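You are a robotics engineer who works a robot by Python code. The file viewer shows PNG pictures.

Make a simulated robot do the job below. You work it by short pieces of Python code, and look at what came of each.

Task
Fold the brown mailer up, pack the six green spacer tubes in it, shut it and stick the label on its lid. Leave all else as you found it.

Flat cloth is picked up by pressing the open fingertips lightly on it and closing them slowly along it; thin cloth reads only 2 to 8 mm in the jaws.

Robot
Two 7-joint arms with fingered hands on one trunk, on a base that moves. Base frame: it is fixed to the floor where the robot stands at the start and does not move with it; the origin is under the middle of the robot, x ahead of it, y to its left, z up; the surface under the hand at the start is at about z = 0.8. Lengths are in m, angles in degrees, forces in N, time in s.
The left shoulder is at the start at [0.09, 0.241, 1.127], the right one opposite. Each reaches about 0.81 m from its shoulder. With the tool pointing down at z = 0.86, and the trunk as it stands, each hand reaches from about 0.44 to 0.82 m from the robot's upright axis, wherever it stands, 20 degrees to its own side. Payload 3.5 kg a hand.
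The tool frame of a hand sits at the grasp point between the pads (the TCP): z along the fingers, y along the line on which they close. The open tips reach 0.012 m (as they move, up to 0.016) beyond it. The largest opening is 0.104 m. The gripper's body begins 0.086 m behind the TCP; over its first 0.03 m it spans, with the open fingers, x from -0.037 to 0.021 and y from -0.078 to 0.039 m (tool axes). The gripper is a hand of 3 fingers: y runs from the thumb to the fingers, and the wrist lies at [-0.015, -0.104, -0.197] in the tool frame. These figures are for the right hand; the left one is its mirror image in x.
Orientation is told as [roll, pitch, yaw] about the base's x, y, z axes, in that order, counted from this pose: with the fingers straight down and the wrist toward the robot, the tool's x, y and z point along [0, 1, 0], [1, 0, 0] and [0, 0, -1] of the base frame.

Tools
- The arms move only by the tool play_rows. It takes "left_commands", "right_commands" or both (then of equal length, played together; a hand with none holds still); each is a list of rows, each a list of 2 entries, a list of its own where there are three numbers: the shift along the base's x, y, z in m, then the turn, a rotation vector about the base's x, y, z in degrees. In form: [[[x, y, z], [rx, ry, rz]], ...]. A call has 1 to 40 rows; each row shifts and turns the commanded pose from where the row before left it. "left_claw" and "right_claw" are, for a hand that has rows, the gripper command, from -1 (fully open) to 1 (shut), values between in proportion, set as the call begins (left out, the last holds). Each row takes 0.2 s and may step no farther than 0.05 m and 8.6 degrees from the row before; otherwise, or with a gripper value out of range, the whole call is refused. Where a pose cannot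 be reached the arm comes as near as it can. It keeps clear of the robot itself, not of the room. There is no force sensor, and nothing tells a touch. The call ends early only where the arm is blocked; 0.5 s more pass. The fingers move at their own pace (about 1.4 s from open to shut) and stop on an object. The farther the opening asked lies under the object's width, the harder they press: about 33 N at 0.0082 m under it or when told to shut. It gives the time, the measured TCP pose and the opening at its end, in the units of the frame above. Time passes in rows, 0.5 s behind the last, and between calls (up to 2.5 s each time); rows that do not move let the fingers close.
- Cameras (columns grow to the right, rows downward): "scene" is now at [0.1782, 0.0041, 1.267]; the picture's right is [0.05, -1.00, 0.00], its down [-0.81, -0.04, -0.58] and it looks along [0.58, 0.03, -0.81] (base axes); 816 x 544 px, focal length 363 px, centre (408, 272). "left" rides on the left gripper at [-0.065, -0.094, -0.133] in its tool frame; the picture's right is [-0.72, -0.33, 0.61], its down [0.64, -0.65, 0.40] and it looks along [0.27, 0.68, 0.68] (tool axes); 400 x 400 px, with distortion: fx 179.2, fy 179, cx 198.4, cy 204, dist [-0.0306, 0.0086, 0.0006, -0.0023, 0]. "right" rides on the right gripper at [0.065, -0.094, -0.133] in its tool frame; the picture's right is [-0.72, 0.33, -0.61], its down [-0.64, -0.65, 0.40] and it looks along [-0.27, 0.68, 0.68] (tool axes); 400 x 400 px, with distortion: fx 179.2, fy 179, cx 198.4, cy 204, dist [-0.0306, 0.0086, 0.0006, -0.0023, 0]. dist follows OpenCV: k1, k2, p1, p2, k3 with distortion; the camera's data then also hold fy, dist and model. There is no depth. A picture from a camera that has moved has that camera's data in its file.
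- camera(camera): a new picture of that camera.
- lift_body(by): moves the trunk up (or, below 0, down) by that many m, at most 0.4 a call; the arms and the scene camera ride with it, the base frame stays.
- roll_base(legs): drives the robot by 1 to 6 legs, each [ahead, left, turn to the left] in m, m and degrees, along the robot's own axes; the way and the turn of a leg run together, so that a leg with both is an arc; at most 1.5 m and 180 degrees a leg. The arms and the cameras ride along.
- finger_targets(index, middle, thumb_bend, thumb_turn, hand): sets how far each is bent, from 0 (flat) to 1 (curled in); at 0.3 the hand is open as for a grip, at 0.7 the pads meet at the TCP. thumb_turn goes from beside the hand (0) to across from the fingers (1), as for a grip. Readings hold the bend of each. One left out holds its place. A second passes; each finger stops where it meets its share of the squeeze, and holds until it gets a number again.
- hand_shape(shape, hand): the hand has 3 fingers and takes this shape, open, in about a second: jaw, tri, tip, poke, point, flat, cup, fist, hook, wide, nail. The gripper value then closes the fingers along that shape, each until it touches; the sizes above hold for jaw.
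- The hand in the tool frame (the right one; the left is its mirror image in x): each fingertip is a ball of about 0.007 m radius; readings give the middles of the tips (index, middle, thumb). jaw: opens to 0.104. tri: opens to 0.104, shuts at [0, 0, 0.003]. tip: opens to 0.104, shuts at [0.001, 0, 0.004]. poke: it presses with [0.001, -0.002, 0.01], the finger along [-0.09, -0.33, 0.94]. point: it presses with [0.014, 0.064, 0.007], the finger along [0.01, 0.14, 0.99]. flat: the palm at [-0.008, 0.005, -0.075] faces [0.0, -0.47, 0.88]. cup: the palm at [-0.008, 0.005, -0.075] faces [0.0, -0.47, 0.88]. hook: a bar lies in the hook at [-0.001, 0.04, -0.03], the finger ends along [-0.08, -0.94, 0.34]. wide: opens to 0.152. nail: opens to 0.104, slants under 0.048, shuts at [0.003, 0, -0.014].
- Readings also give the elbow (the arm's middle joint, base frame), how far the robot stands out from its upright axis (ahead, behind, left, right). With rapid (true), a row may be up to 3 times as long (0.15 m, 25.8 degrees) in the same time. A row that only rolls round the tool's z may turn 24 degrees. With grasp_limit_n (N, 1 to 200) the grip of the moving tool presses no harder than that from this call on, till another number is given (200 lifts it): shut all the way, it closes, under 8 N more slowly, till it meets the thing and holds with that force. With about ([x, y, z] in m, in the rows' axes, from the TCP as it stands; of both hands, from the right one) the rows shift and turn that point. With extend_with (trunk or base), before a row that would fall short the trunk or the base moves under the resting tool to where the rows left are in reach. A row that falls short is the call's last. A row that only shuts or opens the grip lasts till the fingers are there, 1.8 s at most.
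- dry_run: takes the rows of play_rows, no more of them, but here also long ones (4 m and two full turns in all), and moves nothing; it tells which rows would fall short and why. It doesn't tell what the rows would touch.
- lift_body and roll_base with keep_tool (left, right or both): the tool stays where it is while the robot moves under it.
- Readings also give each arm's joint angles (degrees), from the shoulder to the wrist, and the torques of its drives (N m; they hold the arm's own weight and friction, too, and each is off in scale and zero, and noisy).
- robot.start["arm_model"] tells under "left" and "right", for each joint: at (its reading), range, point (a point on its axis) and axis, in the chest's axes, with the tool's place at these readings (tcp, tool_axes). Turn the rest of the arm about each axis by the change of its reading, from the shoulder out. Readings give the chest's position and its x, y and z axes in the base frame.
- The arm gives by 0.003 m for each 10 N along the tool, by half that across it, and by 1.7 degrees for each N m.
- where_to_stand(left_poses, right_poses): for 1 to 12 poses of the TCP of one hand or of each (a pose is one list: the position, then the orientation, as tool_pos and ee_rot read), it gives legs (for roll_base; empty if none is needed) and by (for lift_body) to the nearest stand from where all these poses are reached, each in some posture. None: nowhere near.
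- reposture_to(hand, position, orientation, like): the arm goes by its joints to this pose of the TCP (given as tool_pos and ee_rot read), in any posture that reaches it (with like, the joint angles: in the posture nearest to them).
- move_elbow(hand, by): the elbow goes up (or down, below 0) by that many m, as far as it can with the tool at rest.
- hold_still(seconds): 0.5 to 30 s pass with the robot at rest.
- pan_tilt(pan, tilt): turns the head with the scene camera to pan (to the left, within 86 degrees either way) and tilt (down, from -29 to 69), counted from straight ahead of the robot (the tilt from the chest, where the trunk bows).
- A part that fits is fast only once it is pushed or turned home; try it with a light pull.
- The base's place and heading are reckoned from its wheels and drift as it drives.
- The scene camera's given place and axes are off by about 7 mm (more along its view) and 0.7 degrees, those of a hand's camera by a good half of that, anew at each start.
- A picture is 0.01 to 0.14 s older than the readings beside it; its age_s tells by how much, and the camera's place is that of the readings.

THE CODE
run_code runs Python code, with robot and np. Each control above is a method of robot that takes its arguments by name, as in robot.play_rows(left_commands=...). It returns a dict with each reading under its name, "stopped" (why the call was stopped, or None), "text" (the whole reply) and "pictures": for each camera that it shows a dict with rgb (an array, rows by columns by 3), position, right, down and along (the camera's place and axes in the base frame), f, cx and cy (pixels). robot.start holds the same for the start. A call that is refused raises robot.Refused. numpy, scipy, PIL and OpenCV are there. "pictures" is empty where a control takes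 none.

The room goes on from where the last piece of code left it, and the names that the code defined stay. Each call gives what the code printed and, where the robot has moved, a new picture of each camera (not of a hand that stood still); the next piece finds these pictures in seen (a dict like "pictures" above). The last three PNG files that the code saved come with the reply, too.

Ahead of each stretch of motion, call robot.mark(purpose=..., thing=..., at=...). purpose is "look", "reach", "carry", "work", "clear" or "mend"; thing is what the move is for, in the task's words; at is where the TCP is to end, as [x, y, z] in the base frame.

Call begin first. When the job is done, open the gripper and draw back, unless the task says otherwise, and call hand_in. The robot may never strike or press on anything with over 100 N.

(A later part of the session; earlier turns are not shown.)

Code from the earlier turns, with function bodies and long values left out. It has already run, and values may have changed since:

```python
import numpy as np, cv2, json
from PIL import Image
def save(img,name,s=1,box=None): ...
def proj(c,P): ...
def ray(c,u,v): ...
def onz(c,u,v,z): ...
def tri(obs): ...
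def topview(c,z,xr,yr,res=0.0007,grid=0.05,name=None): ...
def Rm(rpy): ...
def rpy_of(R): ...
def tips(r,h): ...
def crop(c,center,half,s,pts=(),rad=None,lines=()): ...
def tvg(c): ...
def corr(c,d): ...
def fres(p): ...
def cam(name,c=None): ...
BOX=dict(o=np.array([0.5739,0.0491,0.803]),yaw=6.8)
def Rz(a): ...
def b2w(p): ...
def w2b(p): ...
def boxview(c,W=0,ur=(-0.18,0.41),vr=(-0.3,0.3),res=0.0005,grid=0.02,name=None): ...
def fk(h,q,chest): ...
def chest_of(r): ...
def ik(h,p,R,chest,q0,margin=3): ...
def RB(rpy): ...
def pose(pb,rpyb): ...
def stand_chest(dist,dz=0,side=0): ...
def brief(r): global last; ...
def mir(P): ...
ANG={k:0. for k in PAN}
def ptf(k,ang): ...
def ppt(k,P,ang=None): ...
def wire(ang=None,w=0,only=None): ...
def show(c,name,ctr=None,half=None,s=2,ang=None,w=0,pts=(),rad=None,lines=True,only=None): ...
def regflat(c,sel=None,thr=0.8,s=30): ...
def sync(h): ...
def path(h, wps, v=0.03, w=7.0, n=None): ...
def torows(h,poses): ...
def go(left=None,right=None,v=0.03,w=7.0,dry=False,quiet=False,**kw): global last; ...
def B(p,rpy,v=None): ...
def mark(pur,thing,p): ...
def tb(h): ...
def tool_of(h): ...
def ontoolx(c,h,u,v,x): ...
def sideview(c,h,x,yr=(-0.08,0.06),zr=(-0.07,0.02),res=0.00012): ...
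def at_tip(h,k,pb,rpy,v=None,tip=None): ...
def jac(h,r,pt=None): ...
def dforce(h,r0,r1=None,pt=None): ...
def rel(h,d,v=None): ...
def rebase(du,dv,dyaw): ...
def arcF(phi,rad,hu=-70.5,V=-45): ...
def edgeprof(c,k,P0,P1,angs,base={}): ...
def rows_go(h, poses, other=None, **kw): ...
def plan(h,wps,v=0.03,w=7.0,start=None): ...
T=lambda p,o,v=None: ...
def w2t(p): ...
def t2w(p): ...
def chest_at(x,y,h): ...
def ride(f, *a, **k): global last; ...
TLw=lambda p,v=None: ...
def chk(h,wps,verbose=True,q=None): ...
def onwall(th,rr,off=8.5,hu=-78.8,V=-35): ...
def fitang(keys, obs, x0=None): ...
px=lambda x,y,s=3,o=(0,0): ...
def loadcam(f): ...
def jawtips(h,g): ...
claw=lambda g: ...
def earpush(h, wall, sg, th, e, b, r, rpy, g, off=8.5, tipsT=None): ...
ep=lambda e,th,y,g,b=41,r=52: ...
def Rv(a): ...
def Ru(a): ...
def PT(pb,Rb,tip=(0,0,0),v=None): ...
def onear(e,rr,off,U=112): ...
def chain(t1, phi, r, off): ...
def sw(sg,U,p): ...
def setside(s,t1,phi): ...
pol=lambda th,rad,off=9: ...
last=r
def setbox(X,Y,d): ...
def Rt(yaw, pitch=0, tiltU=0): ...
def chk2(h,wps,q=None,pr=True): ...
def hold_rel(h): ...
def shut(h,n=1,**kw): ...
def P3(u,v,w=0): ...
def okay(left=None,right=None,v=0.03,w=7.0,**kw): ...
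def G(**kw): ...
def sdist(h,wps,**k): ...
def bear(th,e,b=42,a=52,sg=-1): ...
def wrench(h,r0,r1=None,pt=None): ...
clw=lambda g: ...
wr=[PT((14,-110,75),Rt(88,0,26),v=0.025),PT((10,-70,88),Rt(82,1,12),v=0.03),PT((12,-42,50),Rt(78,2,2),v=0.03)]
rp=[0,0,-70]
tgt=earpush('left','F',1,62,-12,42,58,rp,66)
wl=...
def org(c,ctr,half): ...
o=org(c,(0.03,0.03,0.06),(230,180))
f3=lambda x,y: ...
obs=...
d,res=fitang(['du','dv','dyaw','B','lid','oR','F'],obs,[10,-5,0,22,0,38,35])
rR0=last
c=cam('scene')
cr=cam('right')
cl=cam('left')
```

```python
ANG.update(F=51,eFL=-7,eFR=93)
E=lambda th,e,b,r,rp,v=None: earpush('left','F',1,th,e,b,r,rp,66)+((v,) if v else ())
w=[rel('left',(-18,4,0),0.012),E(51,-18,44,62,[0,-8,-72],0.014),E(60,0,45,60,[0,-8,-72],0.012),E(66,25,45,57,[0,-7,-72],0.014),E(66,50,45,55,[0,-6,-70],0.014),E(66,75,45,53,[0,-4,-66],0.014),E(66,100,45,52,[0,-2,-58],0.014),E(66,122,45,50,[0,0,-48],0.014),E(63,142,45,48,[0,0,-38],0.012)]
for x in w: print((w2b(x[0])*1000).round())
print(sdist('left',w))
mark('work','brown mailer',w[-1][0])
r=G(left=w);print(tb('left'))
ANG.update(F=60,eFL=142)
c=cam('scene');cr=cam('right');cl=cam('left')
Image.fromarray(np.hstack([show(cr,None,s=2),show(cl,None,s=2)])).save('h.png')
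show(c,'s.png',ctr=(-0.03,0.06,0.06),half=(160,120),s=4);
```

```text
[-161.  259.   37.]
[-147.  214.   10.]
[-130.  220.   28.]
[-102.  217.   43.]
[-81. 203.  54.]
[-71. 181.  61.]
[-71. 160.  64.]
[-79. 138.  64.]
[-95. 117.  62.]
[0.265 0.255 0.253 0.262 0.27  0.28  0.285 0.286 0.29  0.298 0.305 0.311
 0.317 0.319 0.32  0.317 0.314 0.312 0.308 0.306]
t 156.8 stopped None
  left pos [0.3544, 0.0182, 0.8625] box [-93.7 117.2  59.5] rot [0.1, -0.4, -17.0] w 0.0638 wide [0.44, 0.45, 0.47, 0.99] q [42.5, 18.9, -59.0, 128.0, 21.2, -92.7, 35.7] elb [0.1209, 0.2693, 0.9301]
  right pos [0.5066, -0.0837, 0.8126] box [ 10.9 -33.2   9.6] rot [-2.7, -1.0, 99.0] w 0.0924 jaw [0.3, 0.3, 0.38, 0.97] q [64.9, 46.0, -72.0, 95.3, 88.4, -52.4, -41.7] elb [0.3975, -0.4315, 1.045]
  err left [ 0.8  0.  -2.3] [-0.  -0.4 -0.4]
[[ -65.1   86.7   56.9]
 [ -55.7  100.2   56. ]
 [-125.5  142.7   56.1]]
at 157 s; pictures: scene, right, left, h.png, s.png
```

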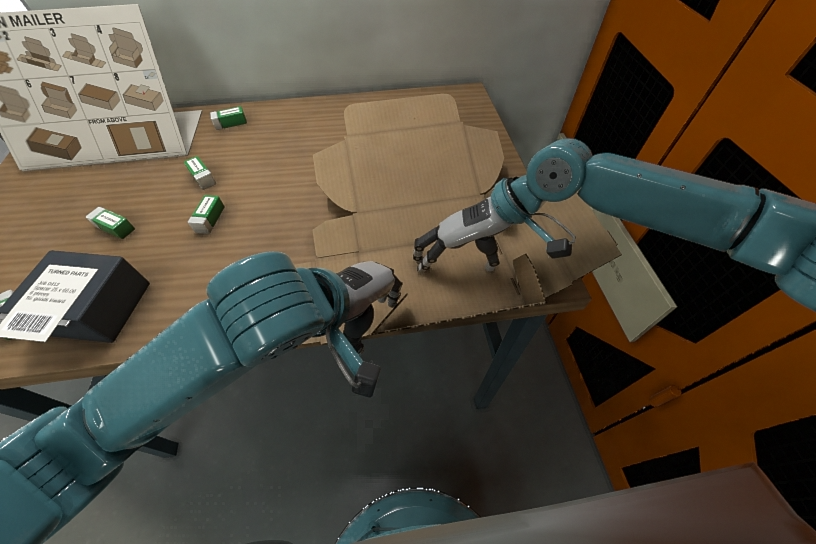

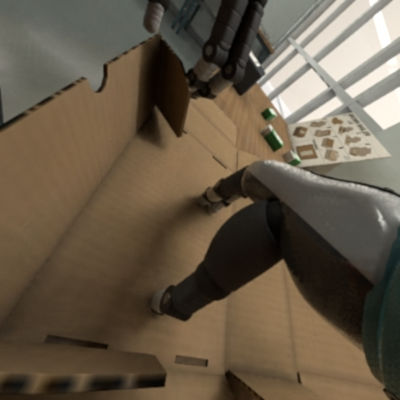

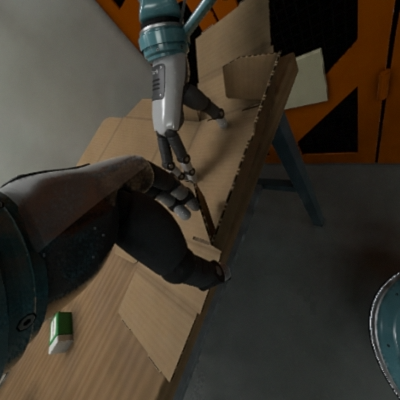

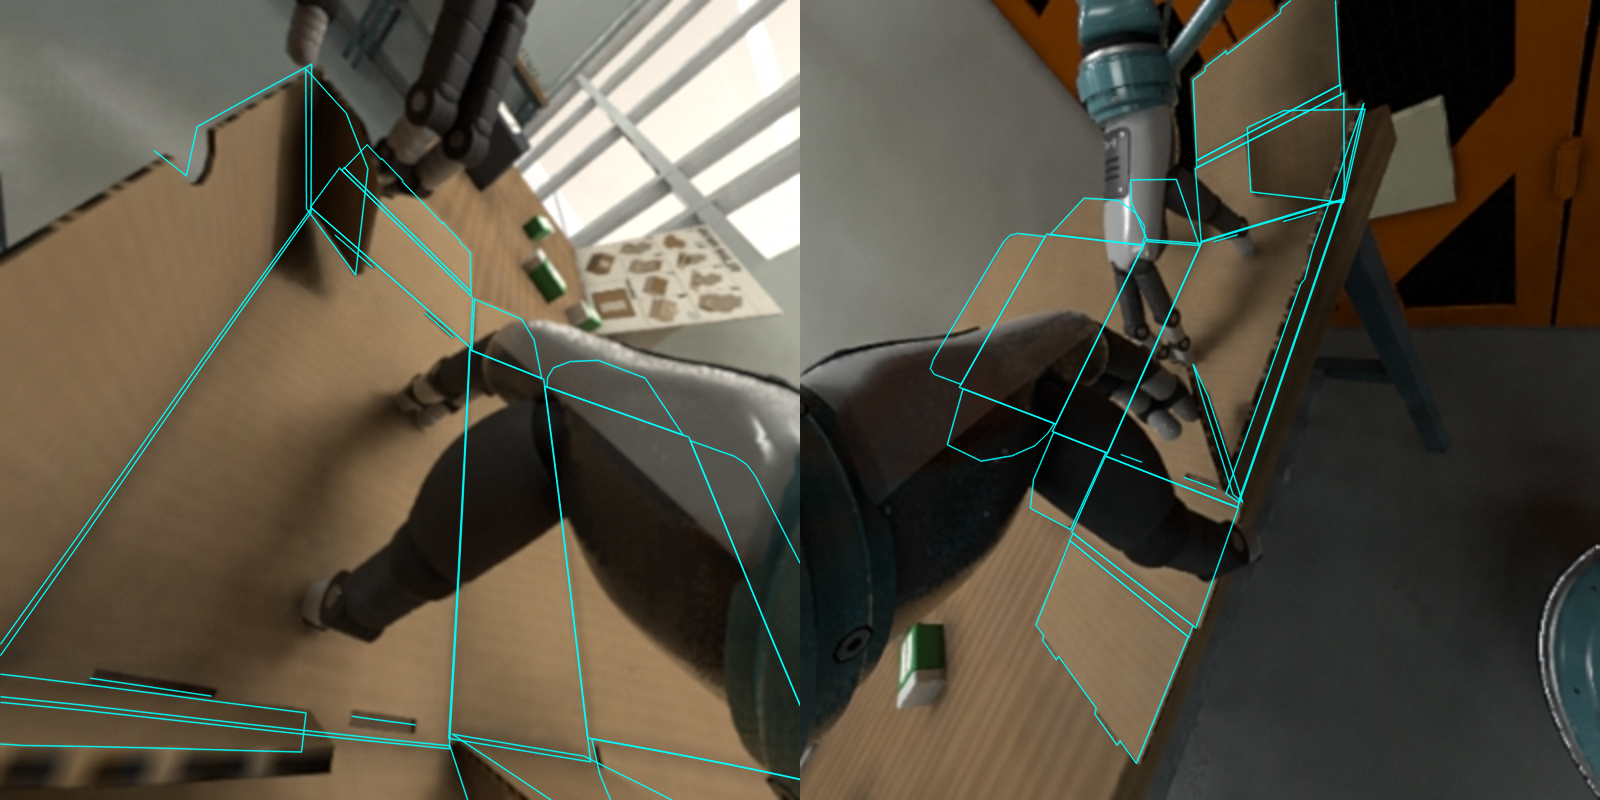

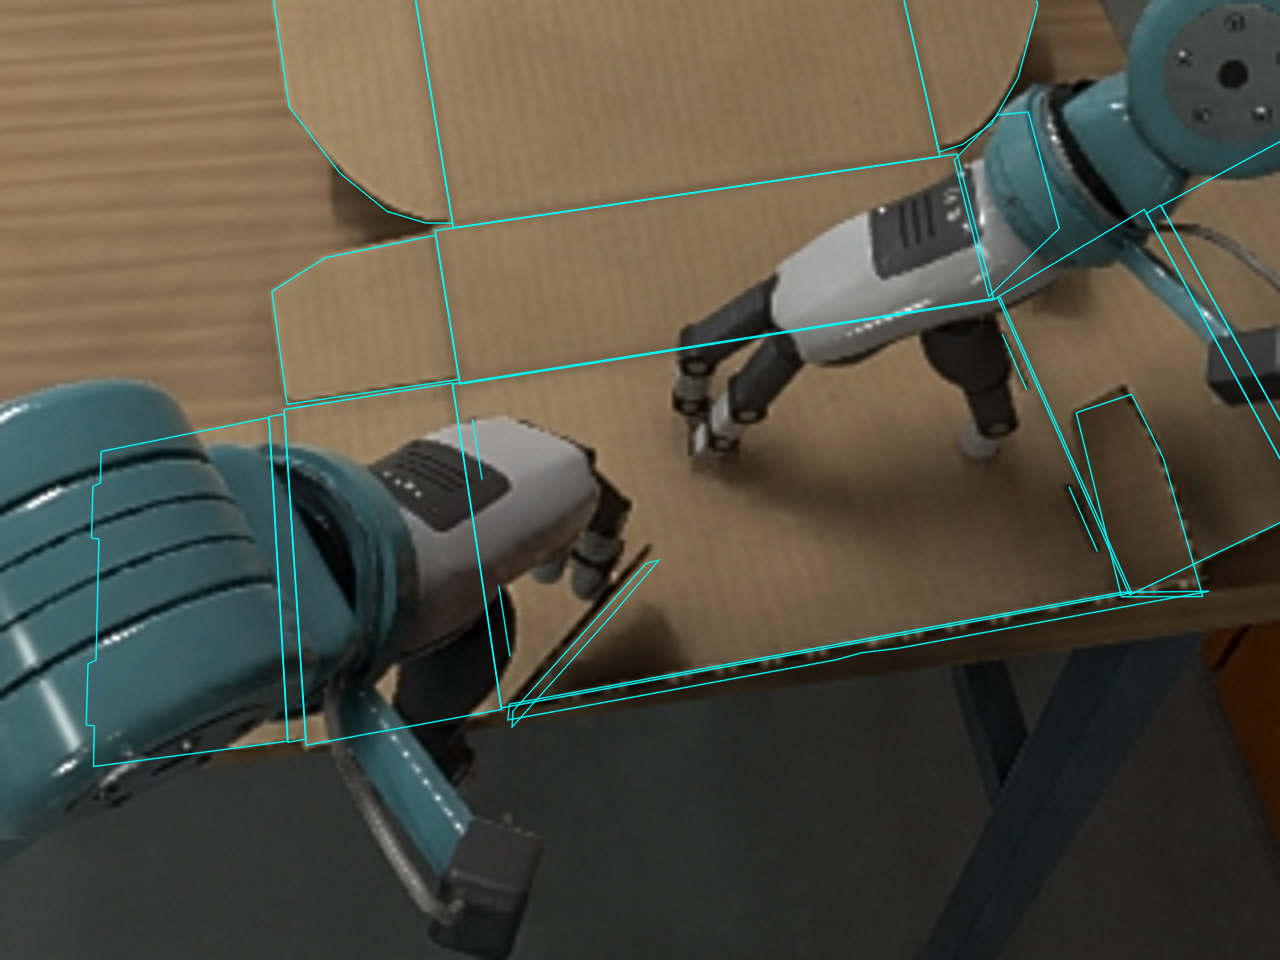

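```python
r=G(left=[PT((-92,98,53),Rt(-24),v=0.012)],quiet=True)
r=G(left=[PT((-75,84,48),Rt(-22),v=0.005)],left_claw=clw(9),grasp_limit_n=9);print(tb('left'))
ANG.update(F=86,eFL=166)
c=cam('scene');cr=cam('right');cl=cam('left')
Image.fromarray(np.hstack([show(cr,None,s=2),show(cl,None,s=2)])).save('h.png')
show(c,'s.png',ctr=(-0.03,0.06,0.06),half=(160,120),s=4);
```

```text
t 161.8 stopped None
  left pos [0.3865, -0.0051, 0.8503] box [-72.3  83.8  47.3] rot [0.0, -0.2, -0.8] w 0.0344 wide [0.61, 0.61, 0.53, 1.0] q [42.6, 8.8, -62.5, 118.5, 8.2, -98.6, 48.0] elb [0.1415, 0.2195, 0.9211]
  right pos [0.5066, -0.0836, 0.8128] box [ 10.9 -33.1   9.8] rot [-2.7, -1.0, 98.9] w 0.0933 jaw [0.3, 0.3, 0.38, 0.97] q [65.0, 46.0, -72.0, 95.4, 88.3, -52.4, -41.4] elb [0.3966, -0.4333, 1.0438]
  err left [ 2.7 -0.2 -0.7] [-0.  -0.2 -0.2]
[[-57.2  71.7  44.3]
 [-49.6  86.2  44.6]
 [-96.6  94.3  45.5]]
at 162 s; pictures: scene, left, h.png, s.png
```

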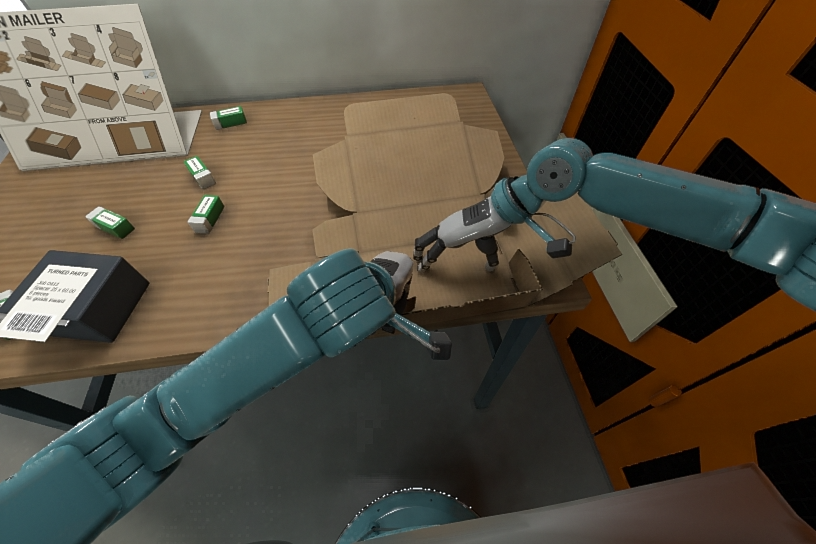

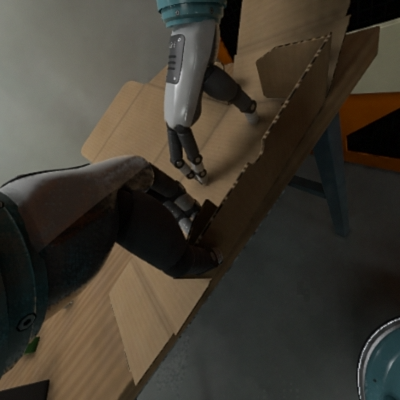

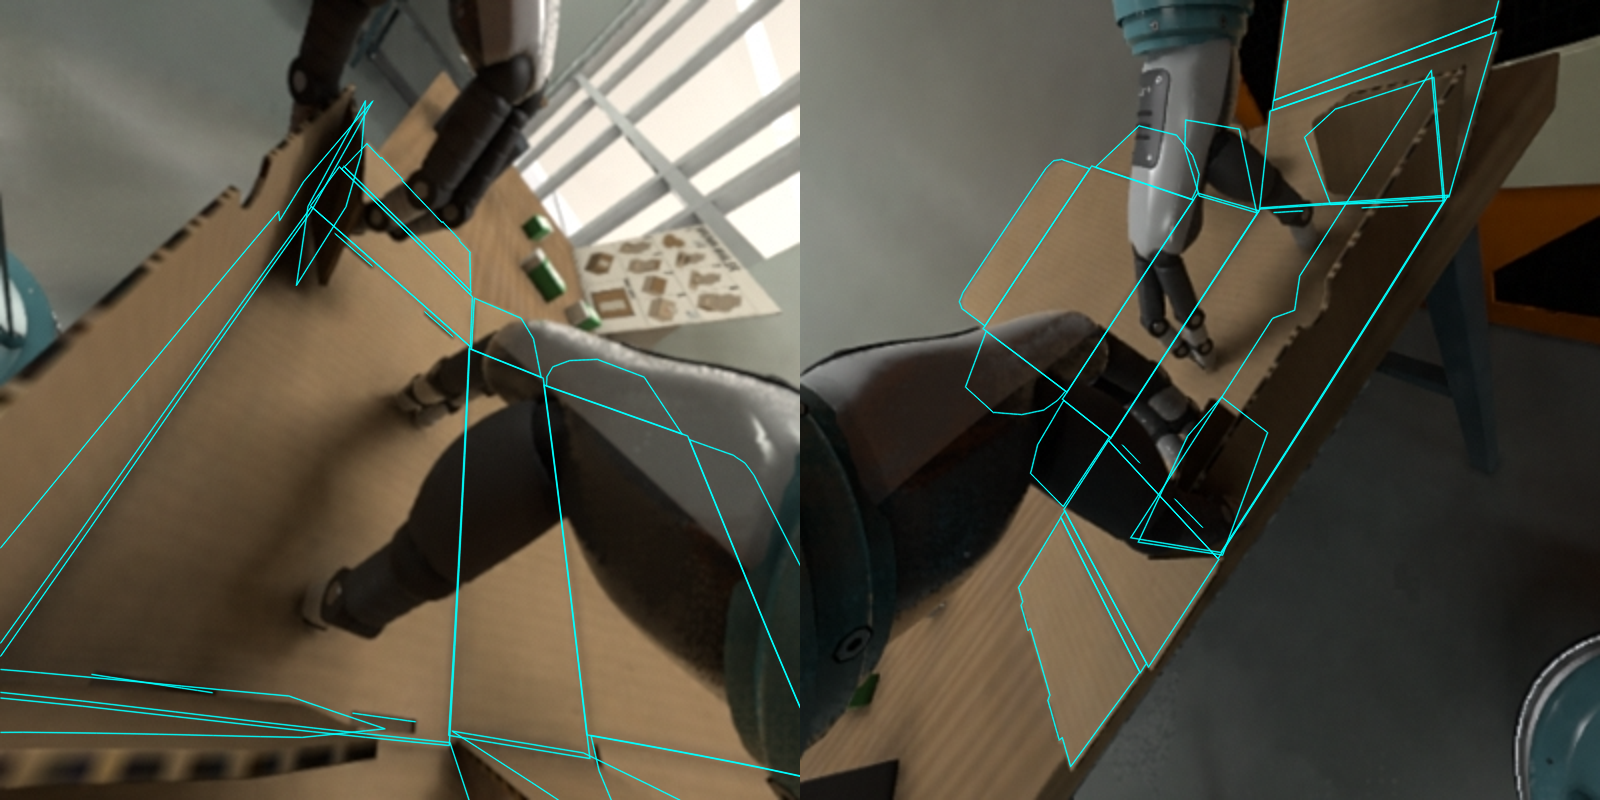

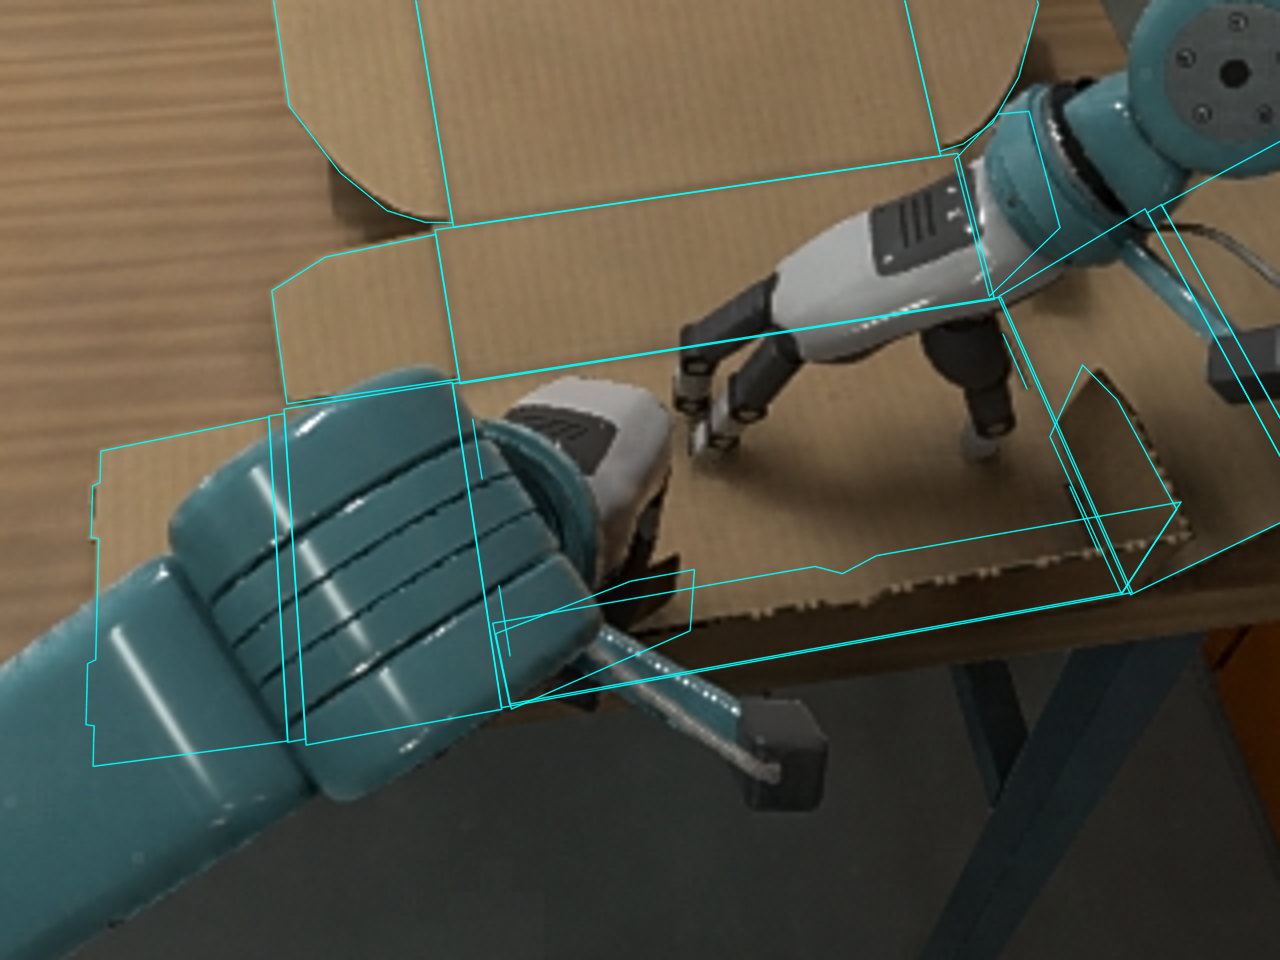

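```python
r=G(left=[rel('left',(0,-1,0),0.0004)],left_claw=clw(8),grasp_limit_n=24);print(tb('left'))
ANG.update(F=86,eFL=168)
c=cam('scene');cr=cam('right');cl=cam('left')
Image.fromarray(np.hstack([show(cr,None,s=2),show(cl,None,s=2)])).save('h.png')
show(c,'s.png',ctr=(-0.03,0.06,0.06),half=(160,120),s=4);
```

```text
t 165.6 stopped None
  left pos [0.3867, -0.0048, 0.8503] box [-72.   84.   47.3] rot [0.1, -0.3, -0.6] w 0.0077 wide [0.69, 0.72, 0.63, 1.0] q [42.6, 8.7, -62.6, 118.5, 7.8, -98.8, 48.2] elb [0.1415, 0.2171, 0.9196]
  right pos [0.5066, -0.0835, 0.8127] box [ 11.  -33.    9.7] rot [-2.6, -1.1, 98.9] w 0.0928 jaw [0.3, 0.3, 0.38, 0.97] q [65.0, 46.0, -72.0, 95.4, 88.3, -52.3, -41.5] elb [0.3966, -0.4333, 1.0438]
  err left [ 3.   1.  -0.7] [ 0.1 -0.3  0. ]
[[-65.8  75.4  43. ]
 [-65.3  91.7  44.6]
 [-84.8  89.9  45.1]]
at 166 s; pictures: scene, left, h.png, s.png
```

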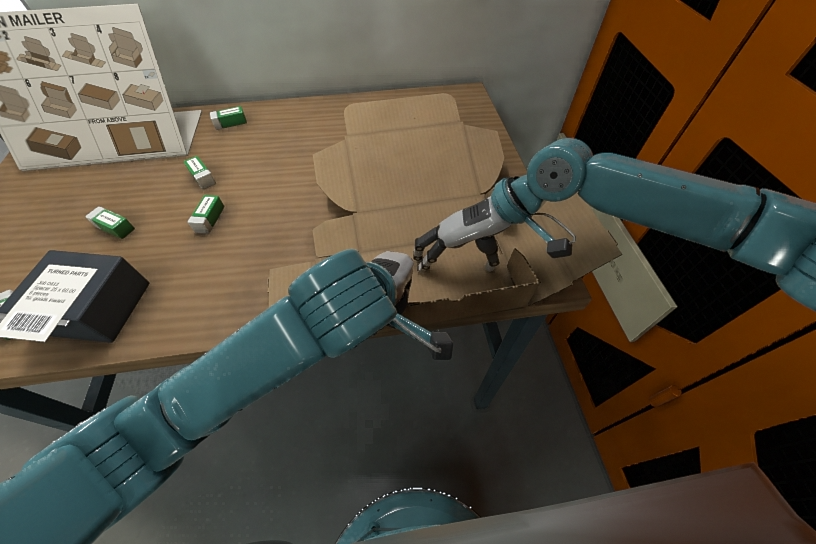

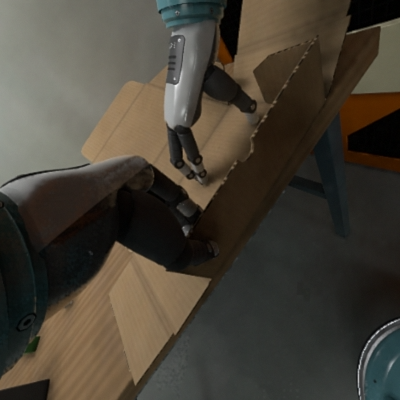

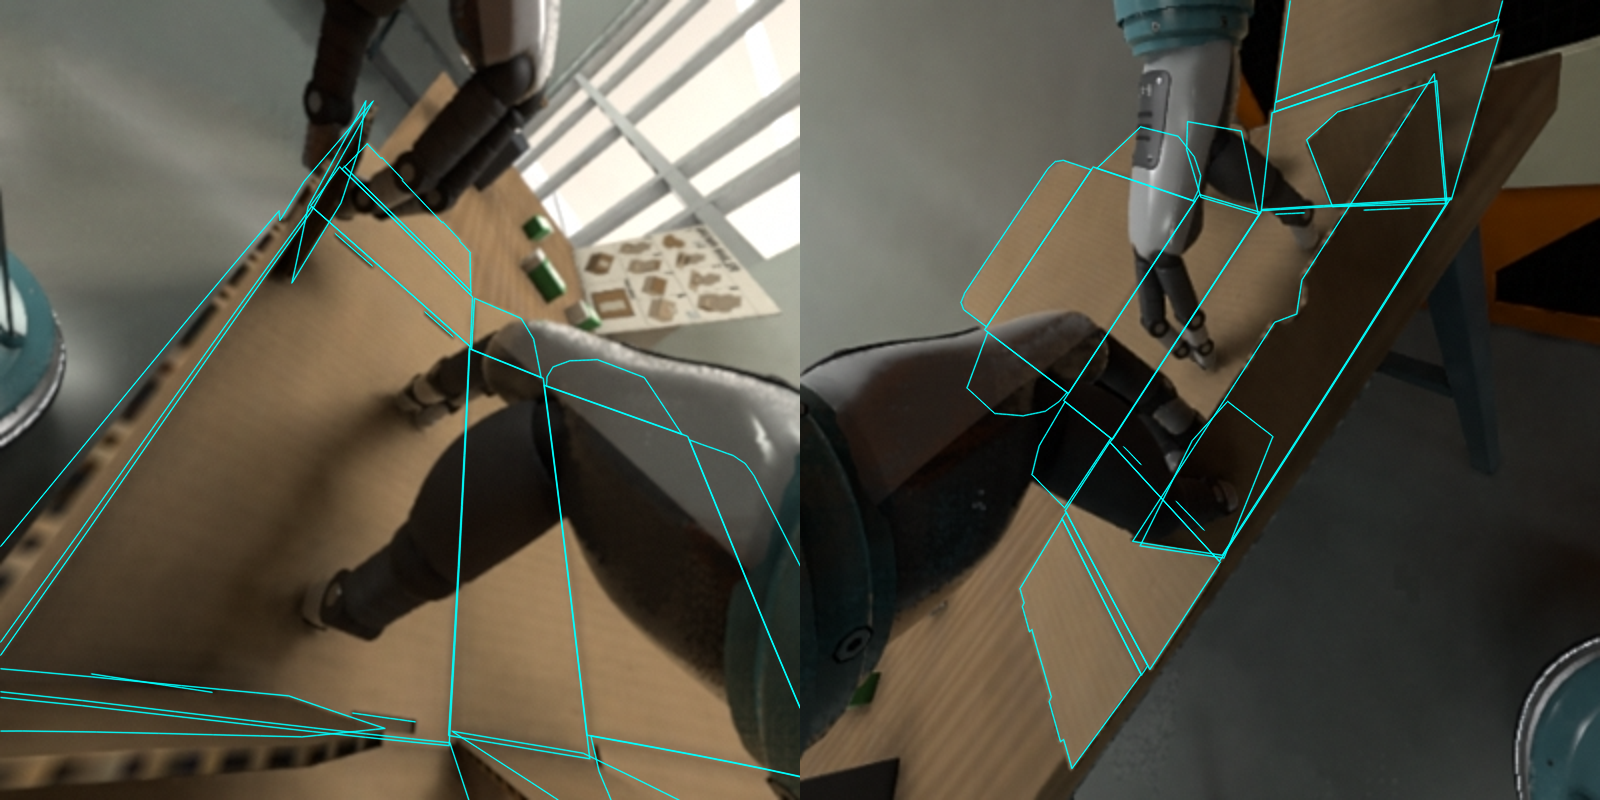

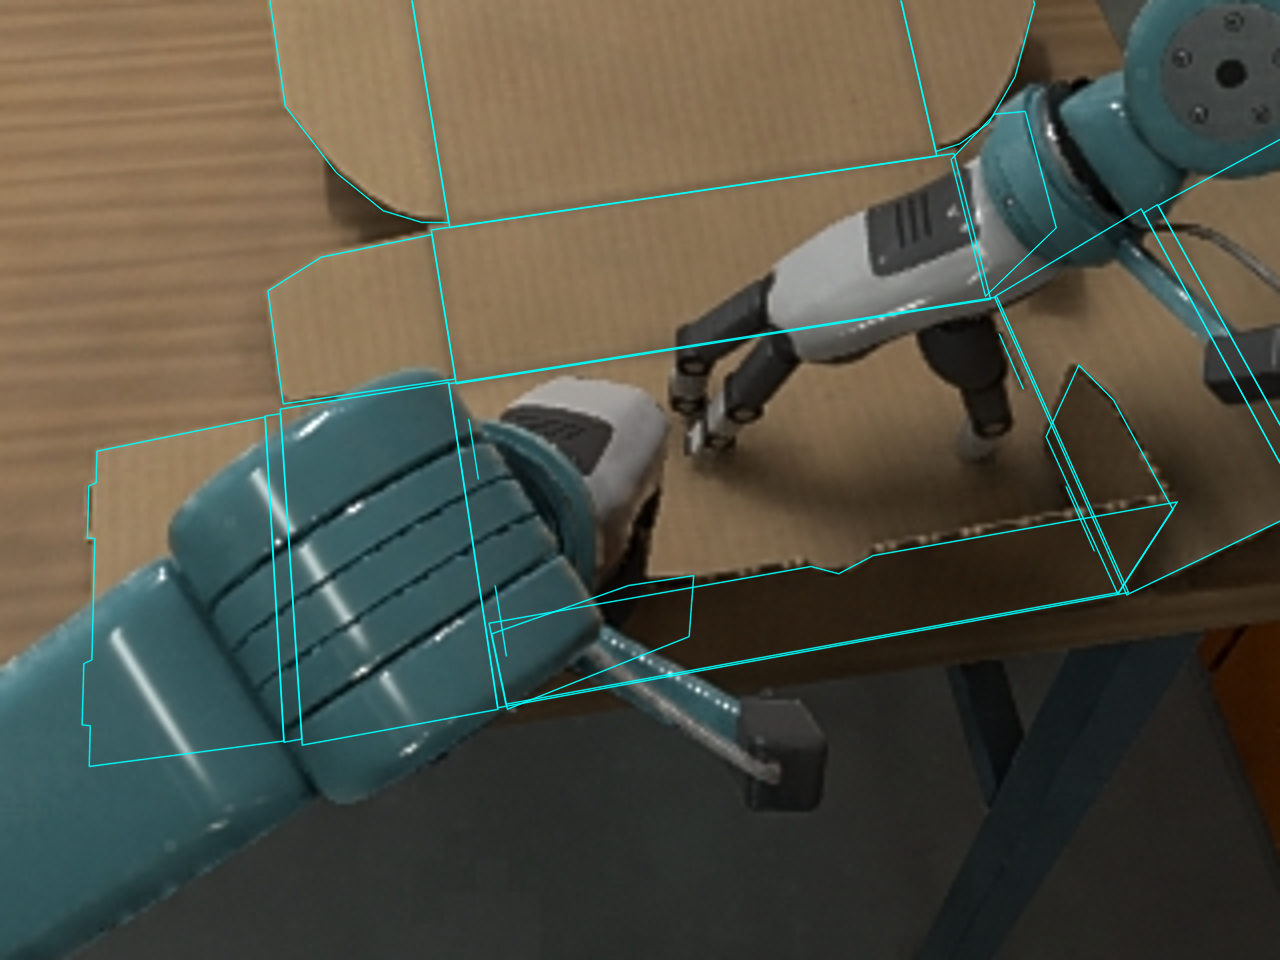

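```python
TB66=np.array([0.0003,-0.0408,0.0031])
def bthumb(th,e,b,r,off=9):
    t,e=np.radians([th,e]);d=np.array([np.cos(t),0,np.sin(t)]);n=np.array([-np.sin(t),0,np.cos(t)]);V=np.array([0,1.,0])
    return np.array([78.8,122.3,-1.5])+b*d+r*(np.cos(e)*V+np.sin(e)*n)-off*(-np.sin(e)*V+np.cos(e)*n)
Rb0=Rt(-80,-27,24)
ent=np.array([131,220,6.5])
w=[rel('left',(0,0,4),0.002),PT((-70,92,108),Rt(-28,-3),v=0.028),PT((20,185,105),Rt(-60,-15,12),v=0.045),PT(ent+[-8,6,32],Rb0,TB66,v=0.04),PT(ent,Rb0,TB66,v=0.018)]
print(sdist('left',w));x=w[-1];print((w2b(x[0]+jawtips('left',66)@x[1].T)*1000).round(1))
mark('reach','brown mailer',w[-1][0])
r=G(left=w,left_claw=clw(66),w=8);print(tb('left'))
ANG.update(F=68,eFL=92)
c=cam('scene');cr=cam('right');cl=cam('left')
Image.fromarray(np.hstack([show(cr,None,s=2),show(cl,None,s=2)])).save('h.png')
show(c,'s.png',ctr=(0.03,0.06,0.06),half=(180,130),s=4);
```

```text
[0.347 0.346 0.345 0.332 0.32  0.312 0.309 0.31  0.317 0.328 0.346 0.378
 0.412 0.449 0.487 0.499 0.51 ]
[[122.2 147.6  41.9]
 [137.5 150.6  48.7]
 [130.7 219.3   6.8]]
t 169.8 stopped None
  left pos [0.536, 0.1629, 0.8313] box [128.2 185.7  28.3] rot [27.5, -28.5, -71.8] w 0.0635 wide [0.45, 0.45, 0.46, 1.0] q [51.5, 27.3, -47.8, 68.7, 111.3, -44.6, -98.8] elb [0.1305, 0.3186, 0.9733]
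  right pos [0.5066, -0.0837, 0.8126] box [ 10.9 -33.2   9.6] rot [-2.7, -1.0, 99.1] w 0.092 jaw [0.3, 0.3, 0.38, 0.97] q [65.0, 46.0, -72.0, 95.3, 88.3, -52.3, -41.6] elb [0.3976, -0.4304, 1.0442]
  err left [0.6 0.2 0. ] [ 0.1 -0.3 -0.2]
[[122.8 147.8  41.8]
 [137.5 152.6  48.2]
 [133.  219.6   7.8]]
at 170 s; pictures: scene, left, h.png, s.png
```

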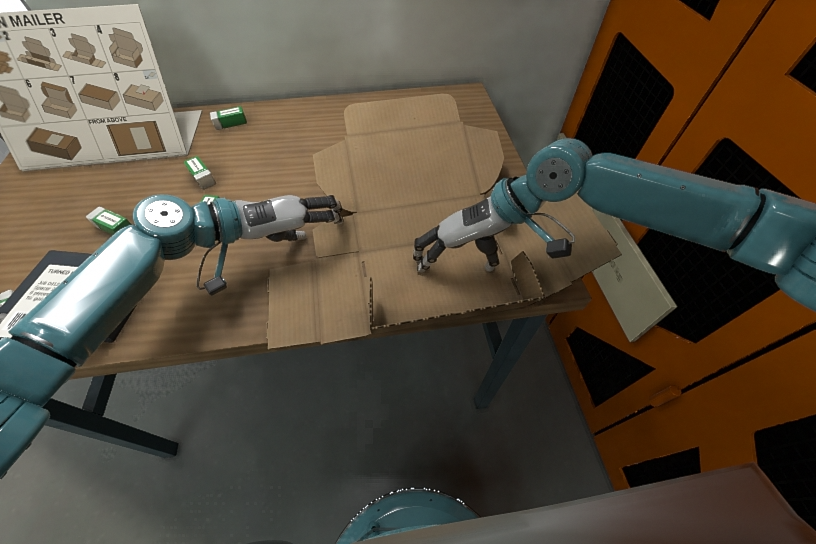

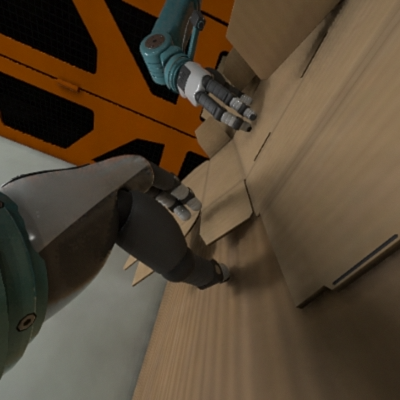

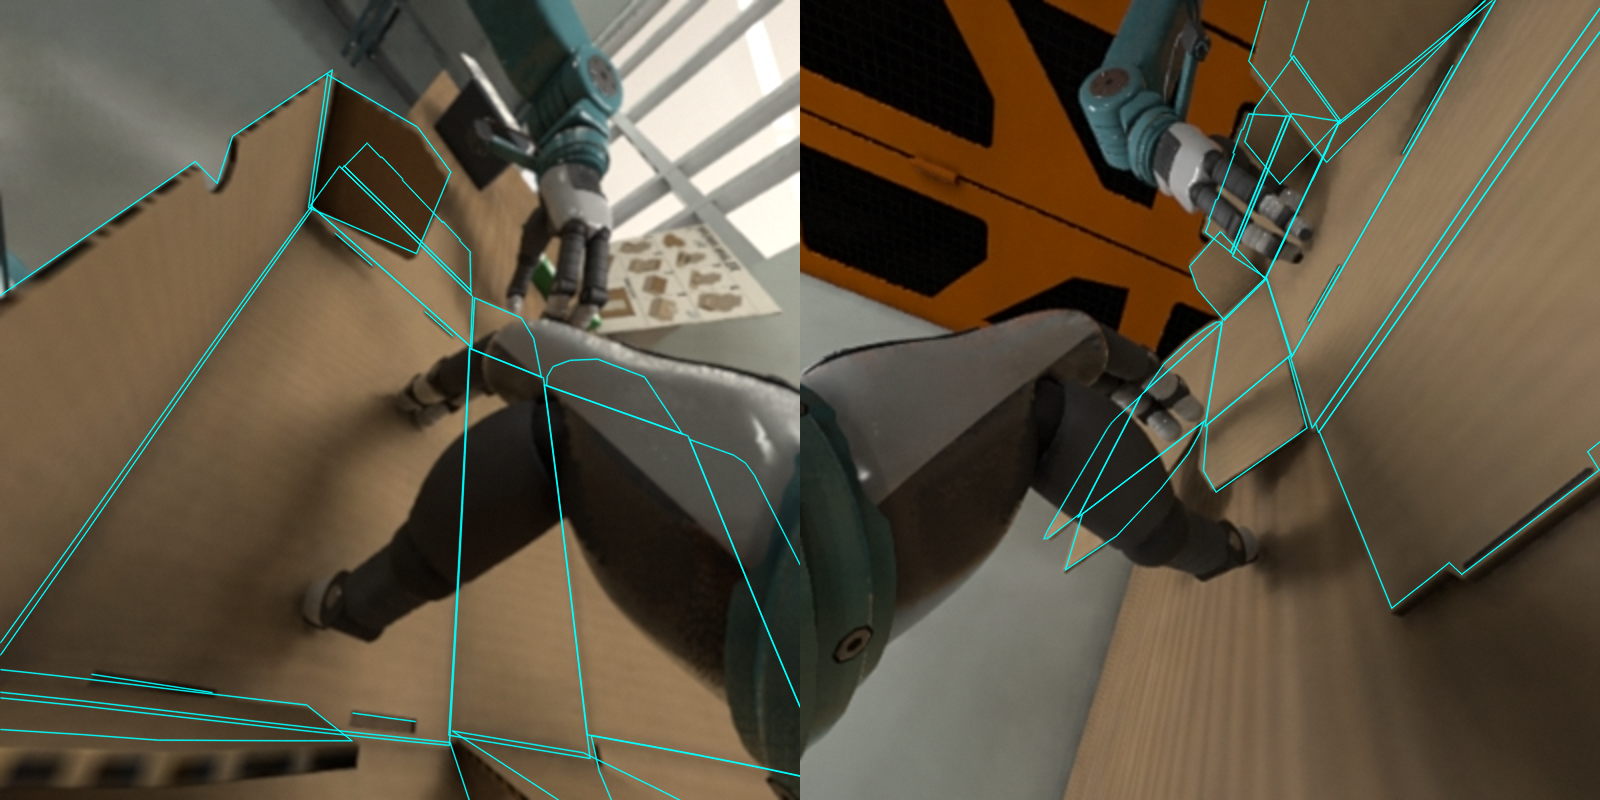

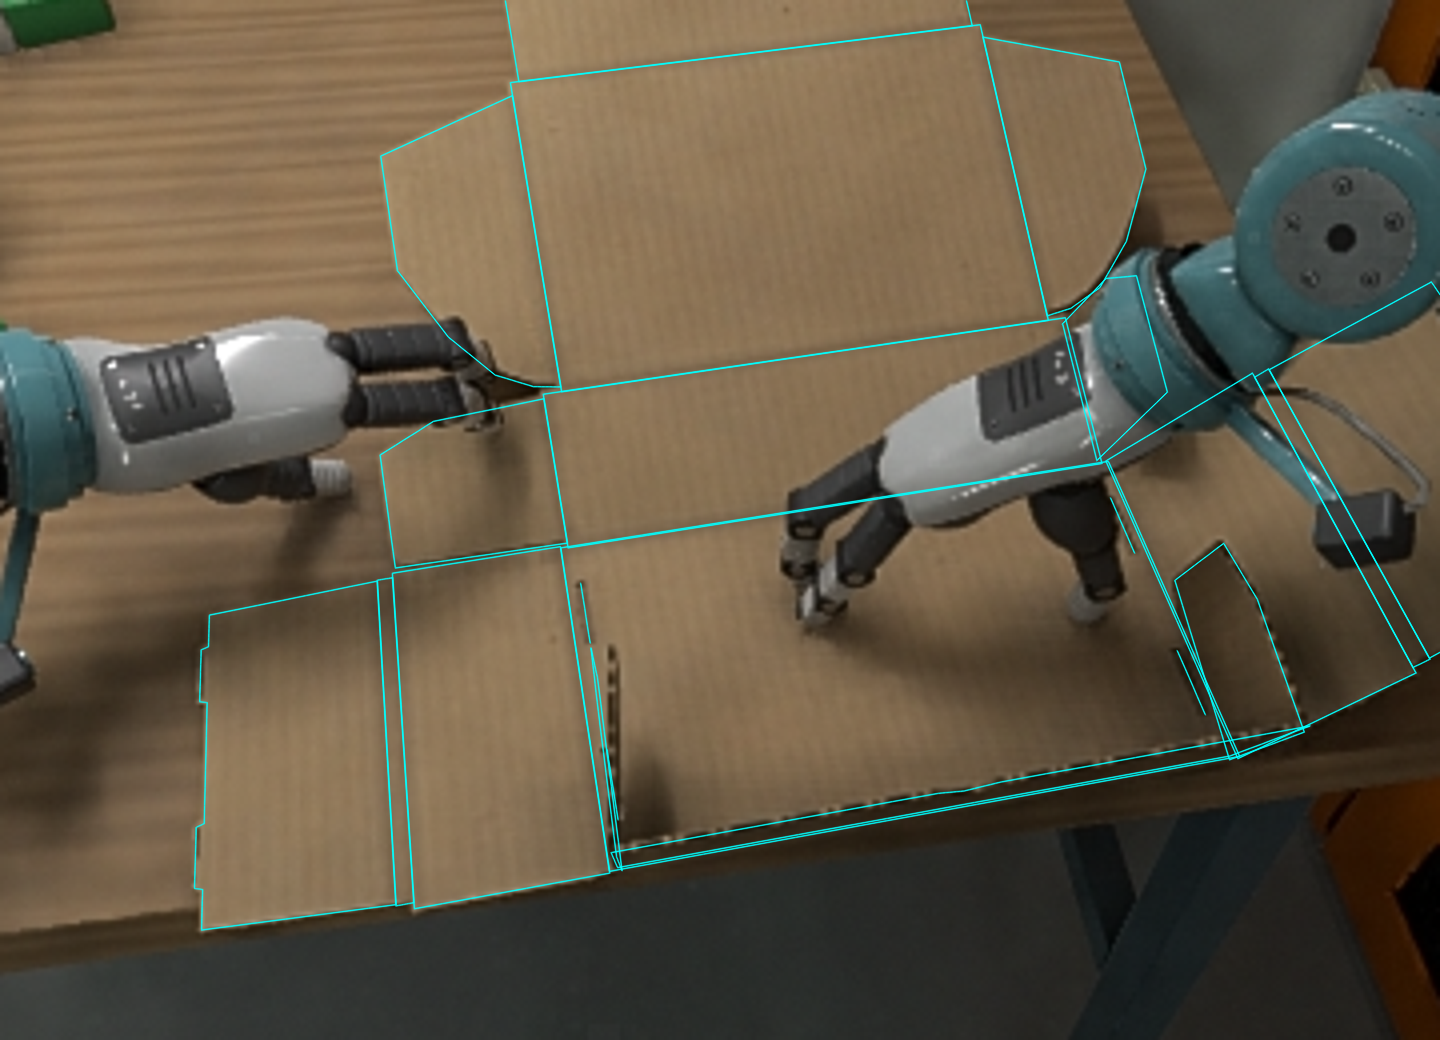

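```python
ANG.update(eFL=98)
S=[(26,3,53,63,-27,24),(29,20,50,60,-27,24),(30,40,47,57,-27,24),(30,60,45,55,-26,24),(29,80,43,54,-25,24),(27,100,42,53,-24,24),(23,120,42,52,-23,22),(16,140,42,51,-22,20),(8,158,42,50,-21,17),(2,170,42,50,-20,15),(0,176,42,50,-20,15)]
w=[PT((131,196,6.5),Rb0,TB66,v=0.012)]+[PT(bthumb(th,e,b,r_),Rt(-82,pi,ti),TB66,v=0.016 if e<160 else 0.006) for th,e,b,r_,pi,ti in S]
for x in w: print((w2b(x[0]+jawtips('left',66)@x[1].T)*1000).round().tolist())
print(sdist('left',w))
mark('work','brown mailer',w[-1][0])
r=G(left=w);print(tb('left'))
ANG.update(B=2,eBL=172)
c=cam('scene');cr=cam('right');cl=cam('left')
Image.fromarray(np.hstack([show(cr,None,s=2),show(cl,None,s=2)])).save('h.png')
show(c,'s.png',ctr=(0.03,0.06,0.06),half=(180,130),s=4);
```

```text
[[122.0, 124.0, 42.0], [138.0, 127.0, 49.0], [131.0, 195.0, 7.0]]
[[118.0, 113.0, 51.0], [133.0, 115.0, 58.0], [129.0, 185.0, 17.0]]
[[106.0, 109.0, 68.0], [121.0, 112.0, 74.0], [116.0, 181.0, 34.0]]
[[94.0, 99.0, 82.0], [109.0, 102.0, 89.0], [104.0, 171.0, 48.0]]
[[86.0, 84.0, 92.0], [101.0, 87.0, 98.0], [96.0, 157.0, 59.0]]
[[81.0, 67.0, 97.0], [97.0, 69.0, 103.0], [91.0, 140.0, 65.0]]
[[83.0, 48.0, 96.0], [98.0, 50.0, 103.0], [91.0, 121.0, 66.0]]
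[[90.0, 29.0, 91.0], [106.0, 32.0, 97.0], [98.0, 103.0, 61.0]]
[[102.0, 14.0, 77.0], [118.0, 16.0, 83.0], [108.0, 88.0, 49.0]]
[[113.0, 3.0, 59.0], [129.0, 6.0, 64.0], [116.0, 79.0, 31.0]]
[[117.0, -2.0, 45.0], [134.0, 1.0, 49.0], [120.0, 74.0, 18.0]]
[[118.0, -3.0, 38.0], [134.0, -1.0, 42.0], [121.0, 72.0, 11.0]]
[0.511 0.511 0.511 0.508 0.494 0.482 0.471 0.463 0.459 0.461 0.472 0.485
 0.5   0.515 0.523 0.528 0.533 0.536]
t 174.4 stopped None
  left pos [0.5867, 0.0222, 0.8365] box [124.1  36.2  33.5] rot [16.3, -21.0, -66.6] w 0.065 wide [0.45, 0.45, 0.45, 1.0] q [65.5, 8.4, -64.3, 57.9, 94.0, -38.8, -68.2] elb [0.2139, 0.2463, 1.0093]
  right pos [0.5066, -0.0839, 0.8129] box [ 10.8 -33.4   9.9] rot [-2.9, -1.1, 98.9] w 0.0916 jaw [0.3, 0.3, 0.38, 0.97] q [64.9, 46.0, -72.0, 95.2, 88.3, -52.2, -41.6] elb [0.3967, -0.4322, 1.0452]
  err left [2.9 0.1 5. ] [ 0.5 -0.1 -0.2]
[[121.1  -3.3  42.6]
 [136.7   1.   46.9]
 [124.   74.7  16.7]]
at 175 s; pictures: scene, left, h.png, s.png
```

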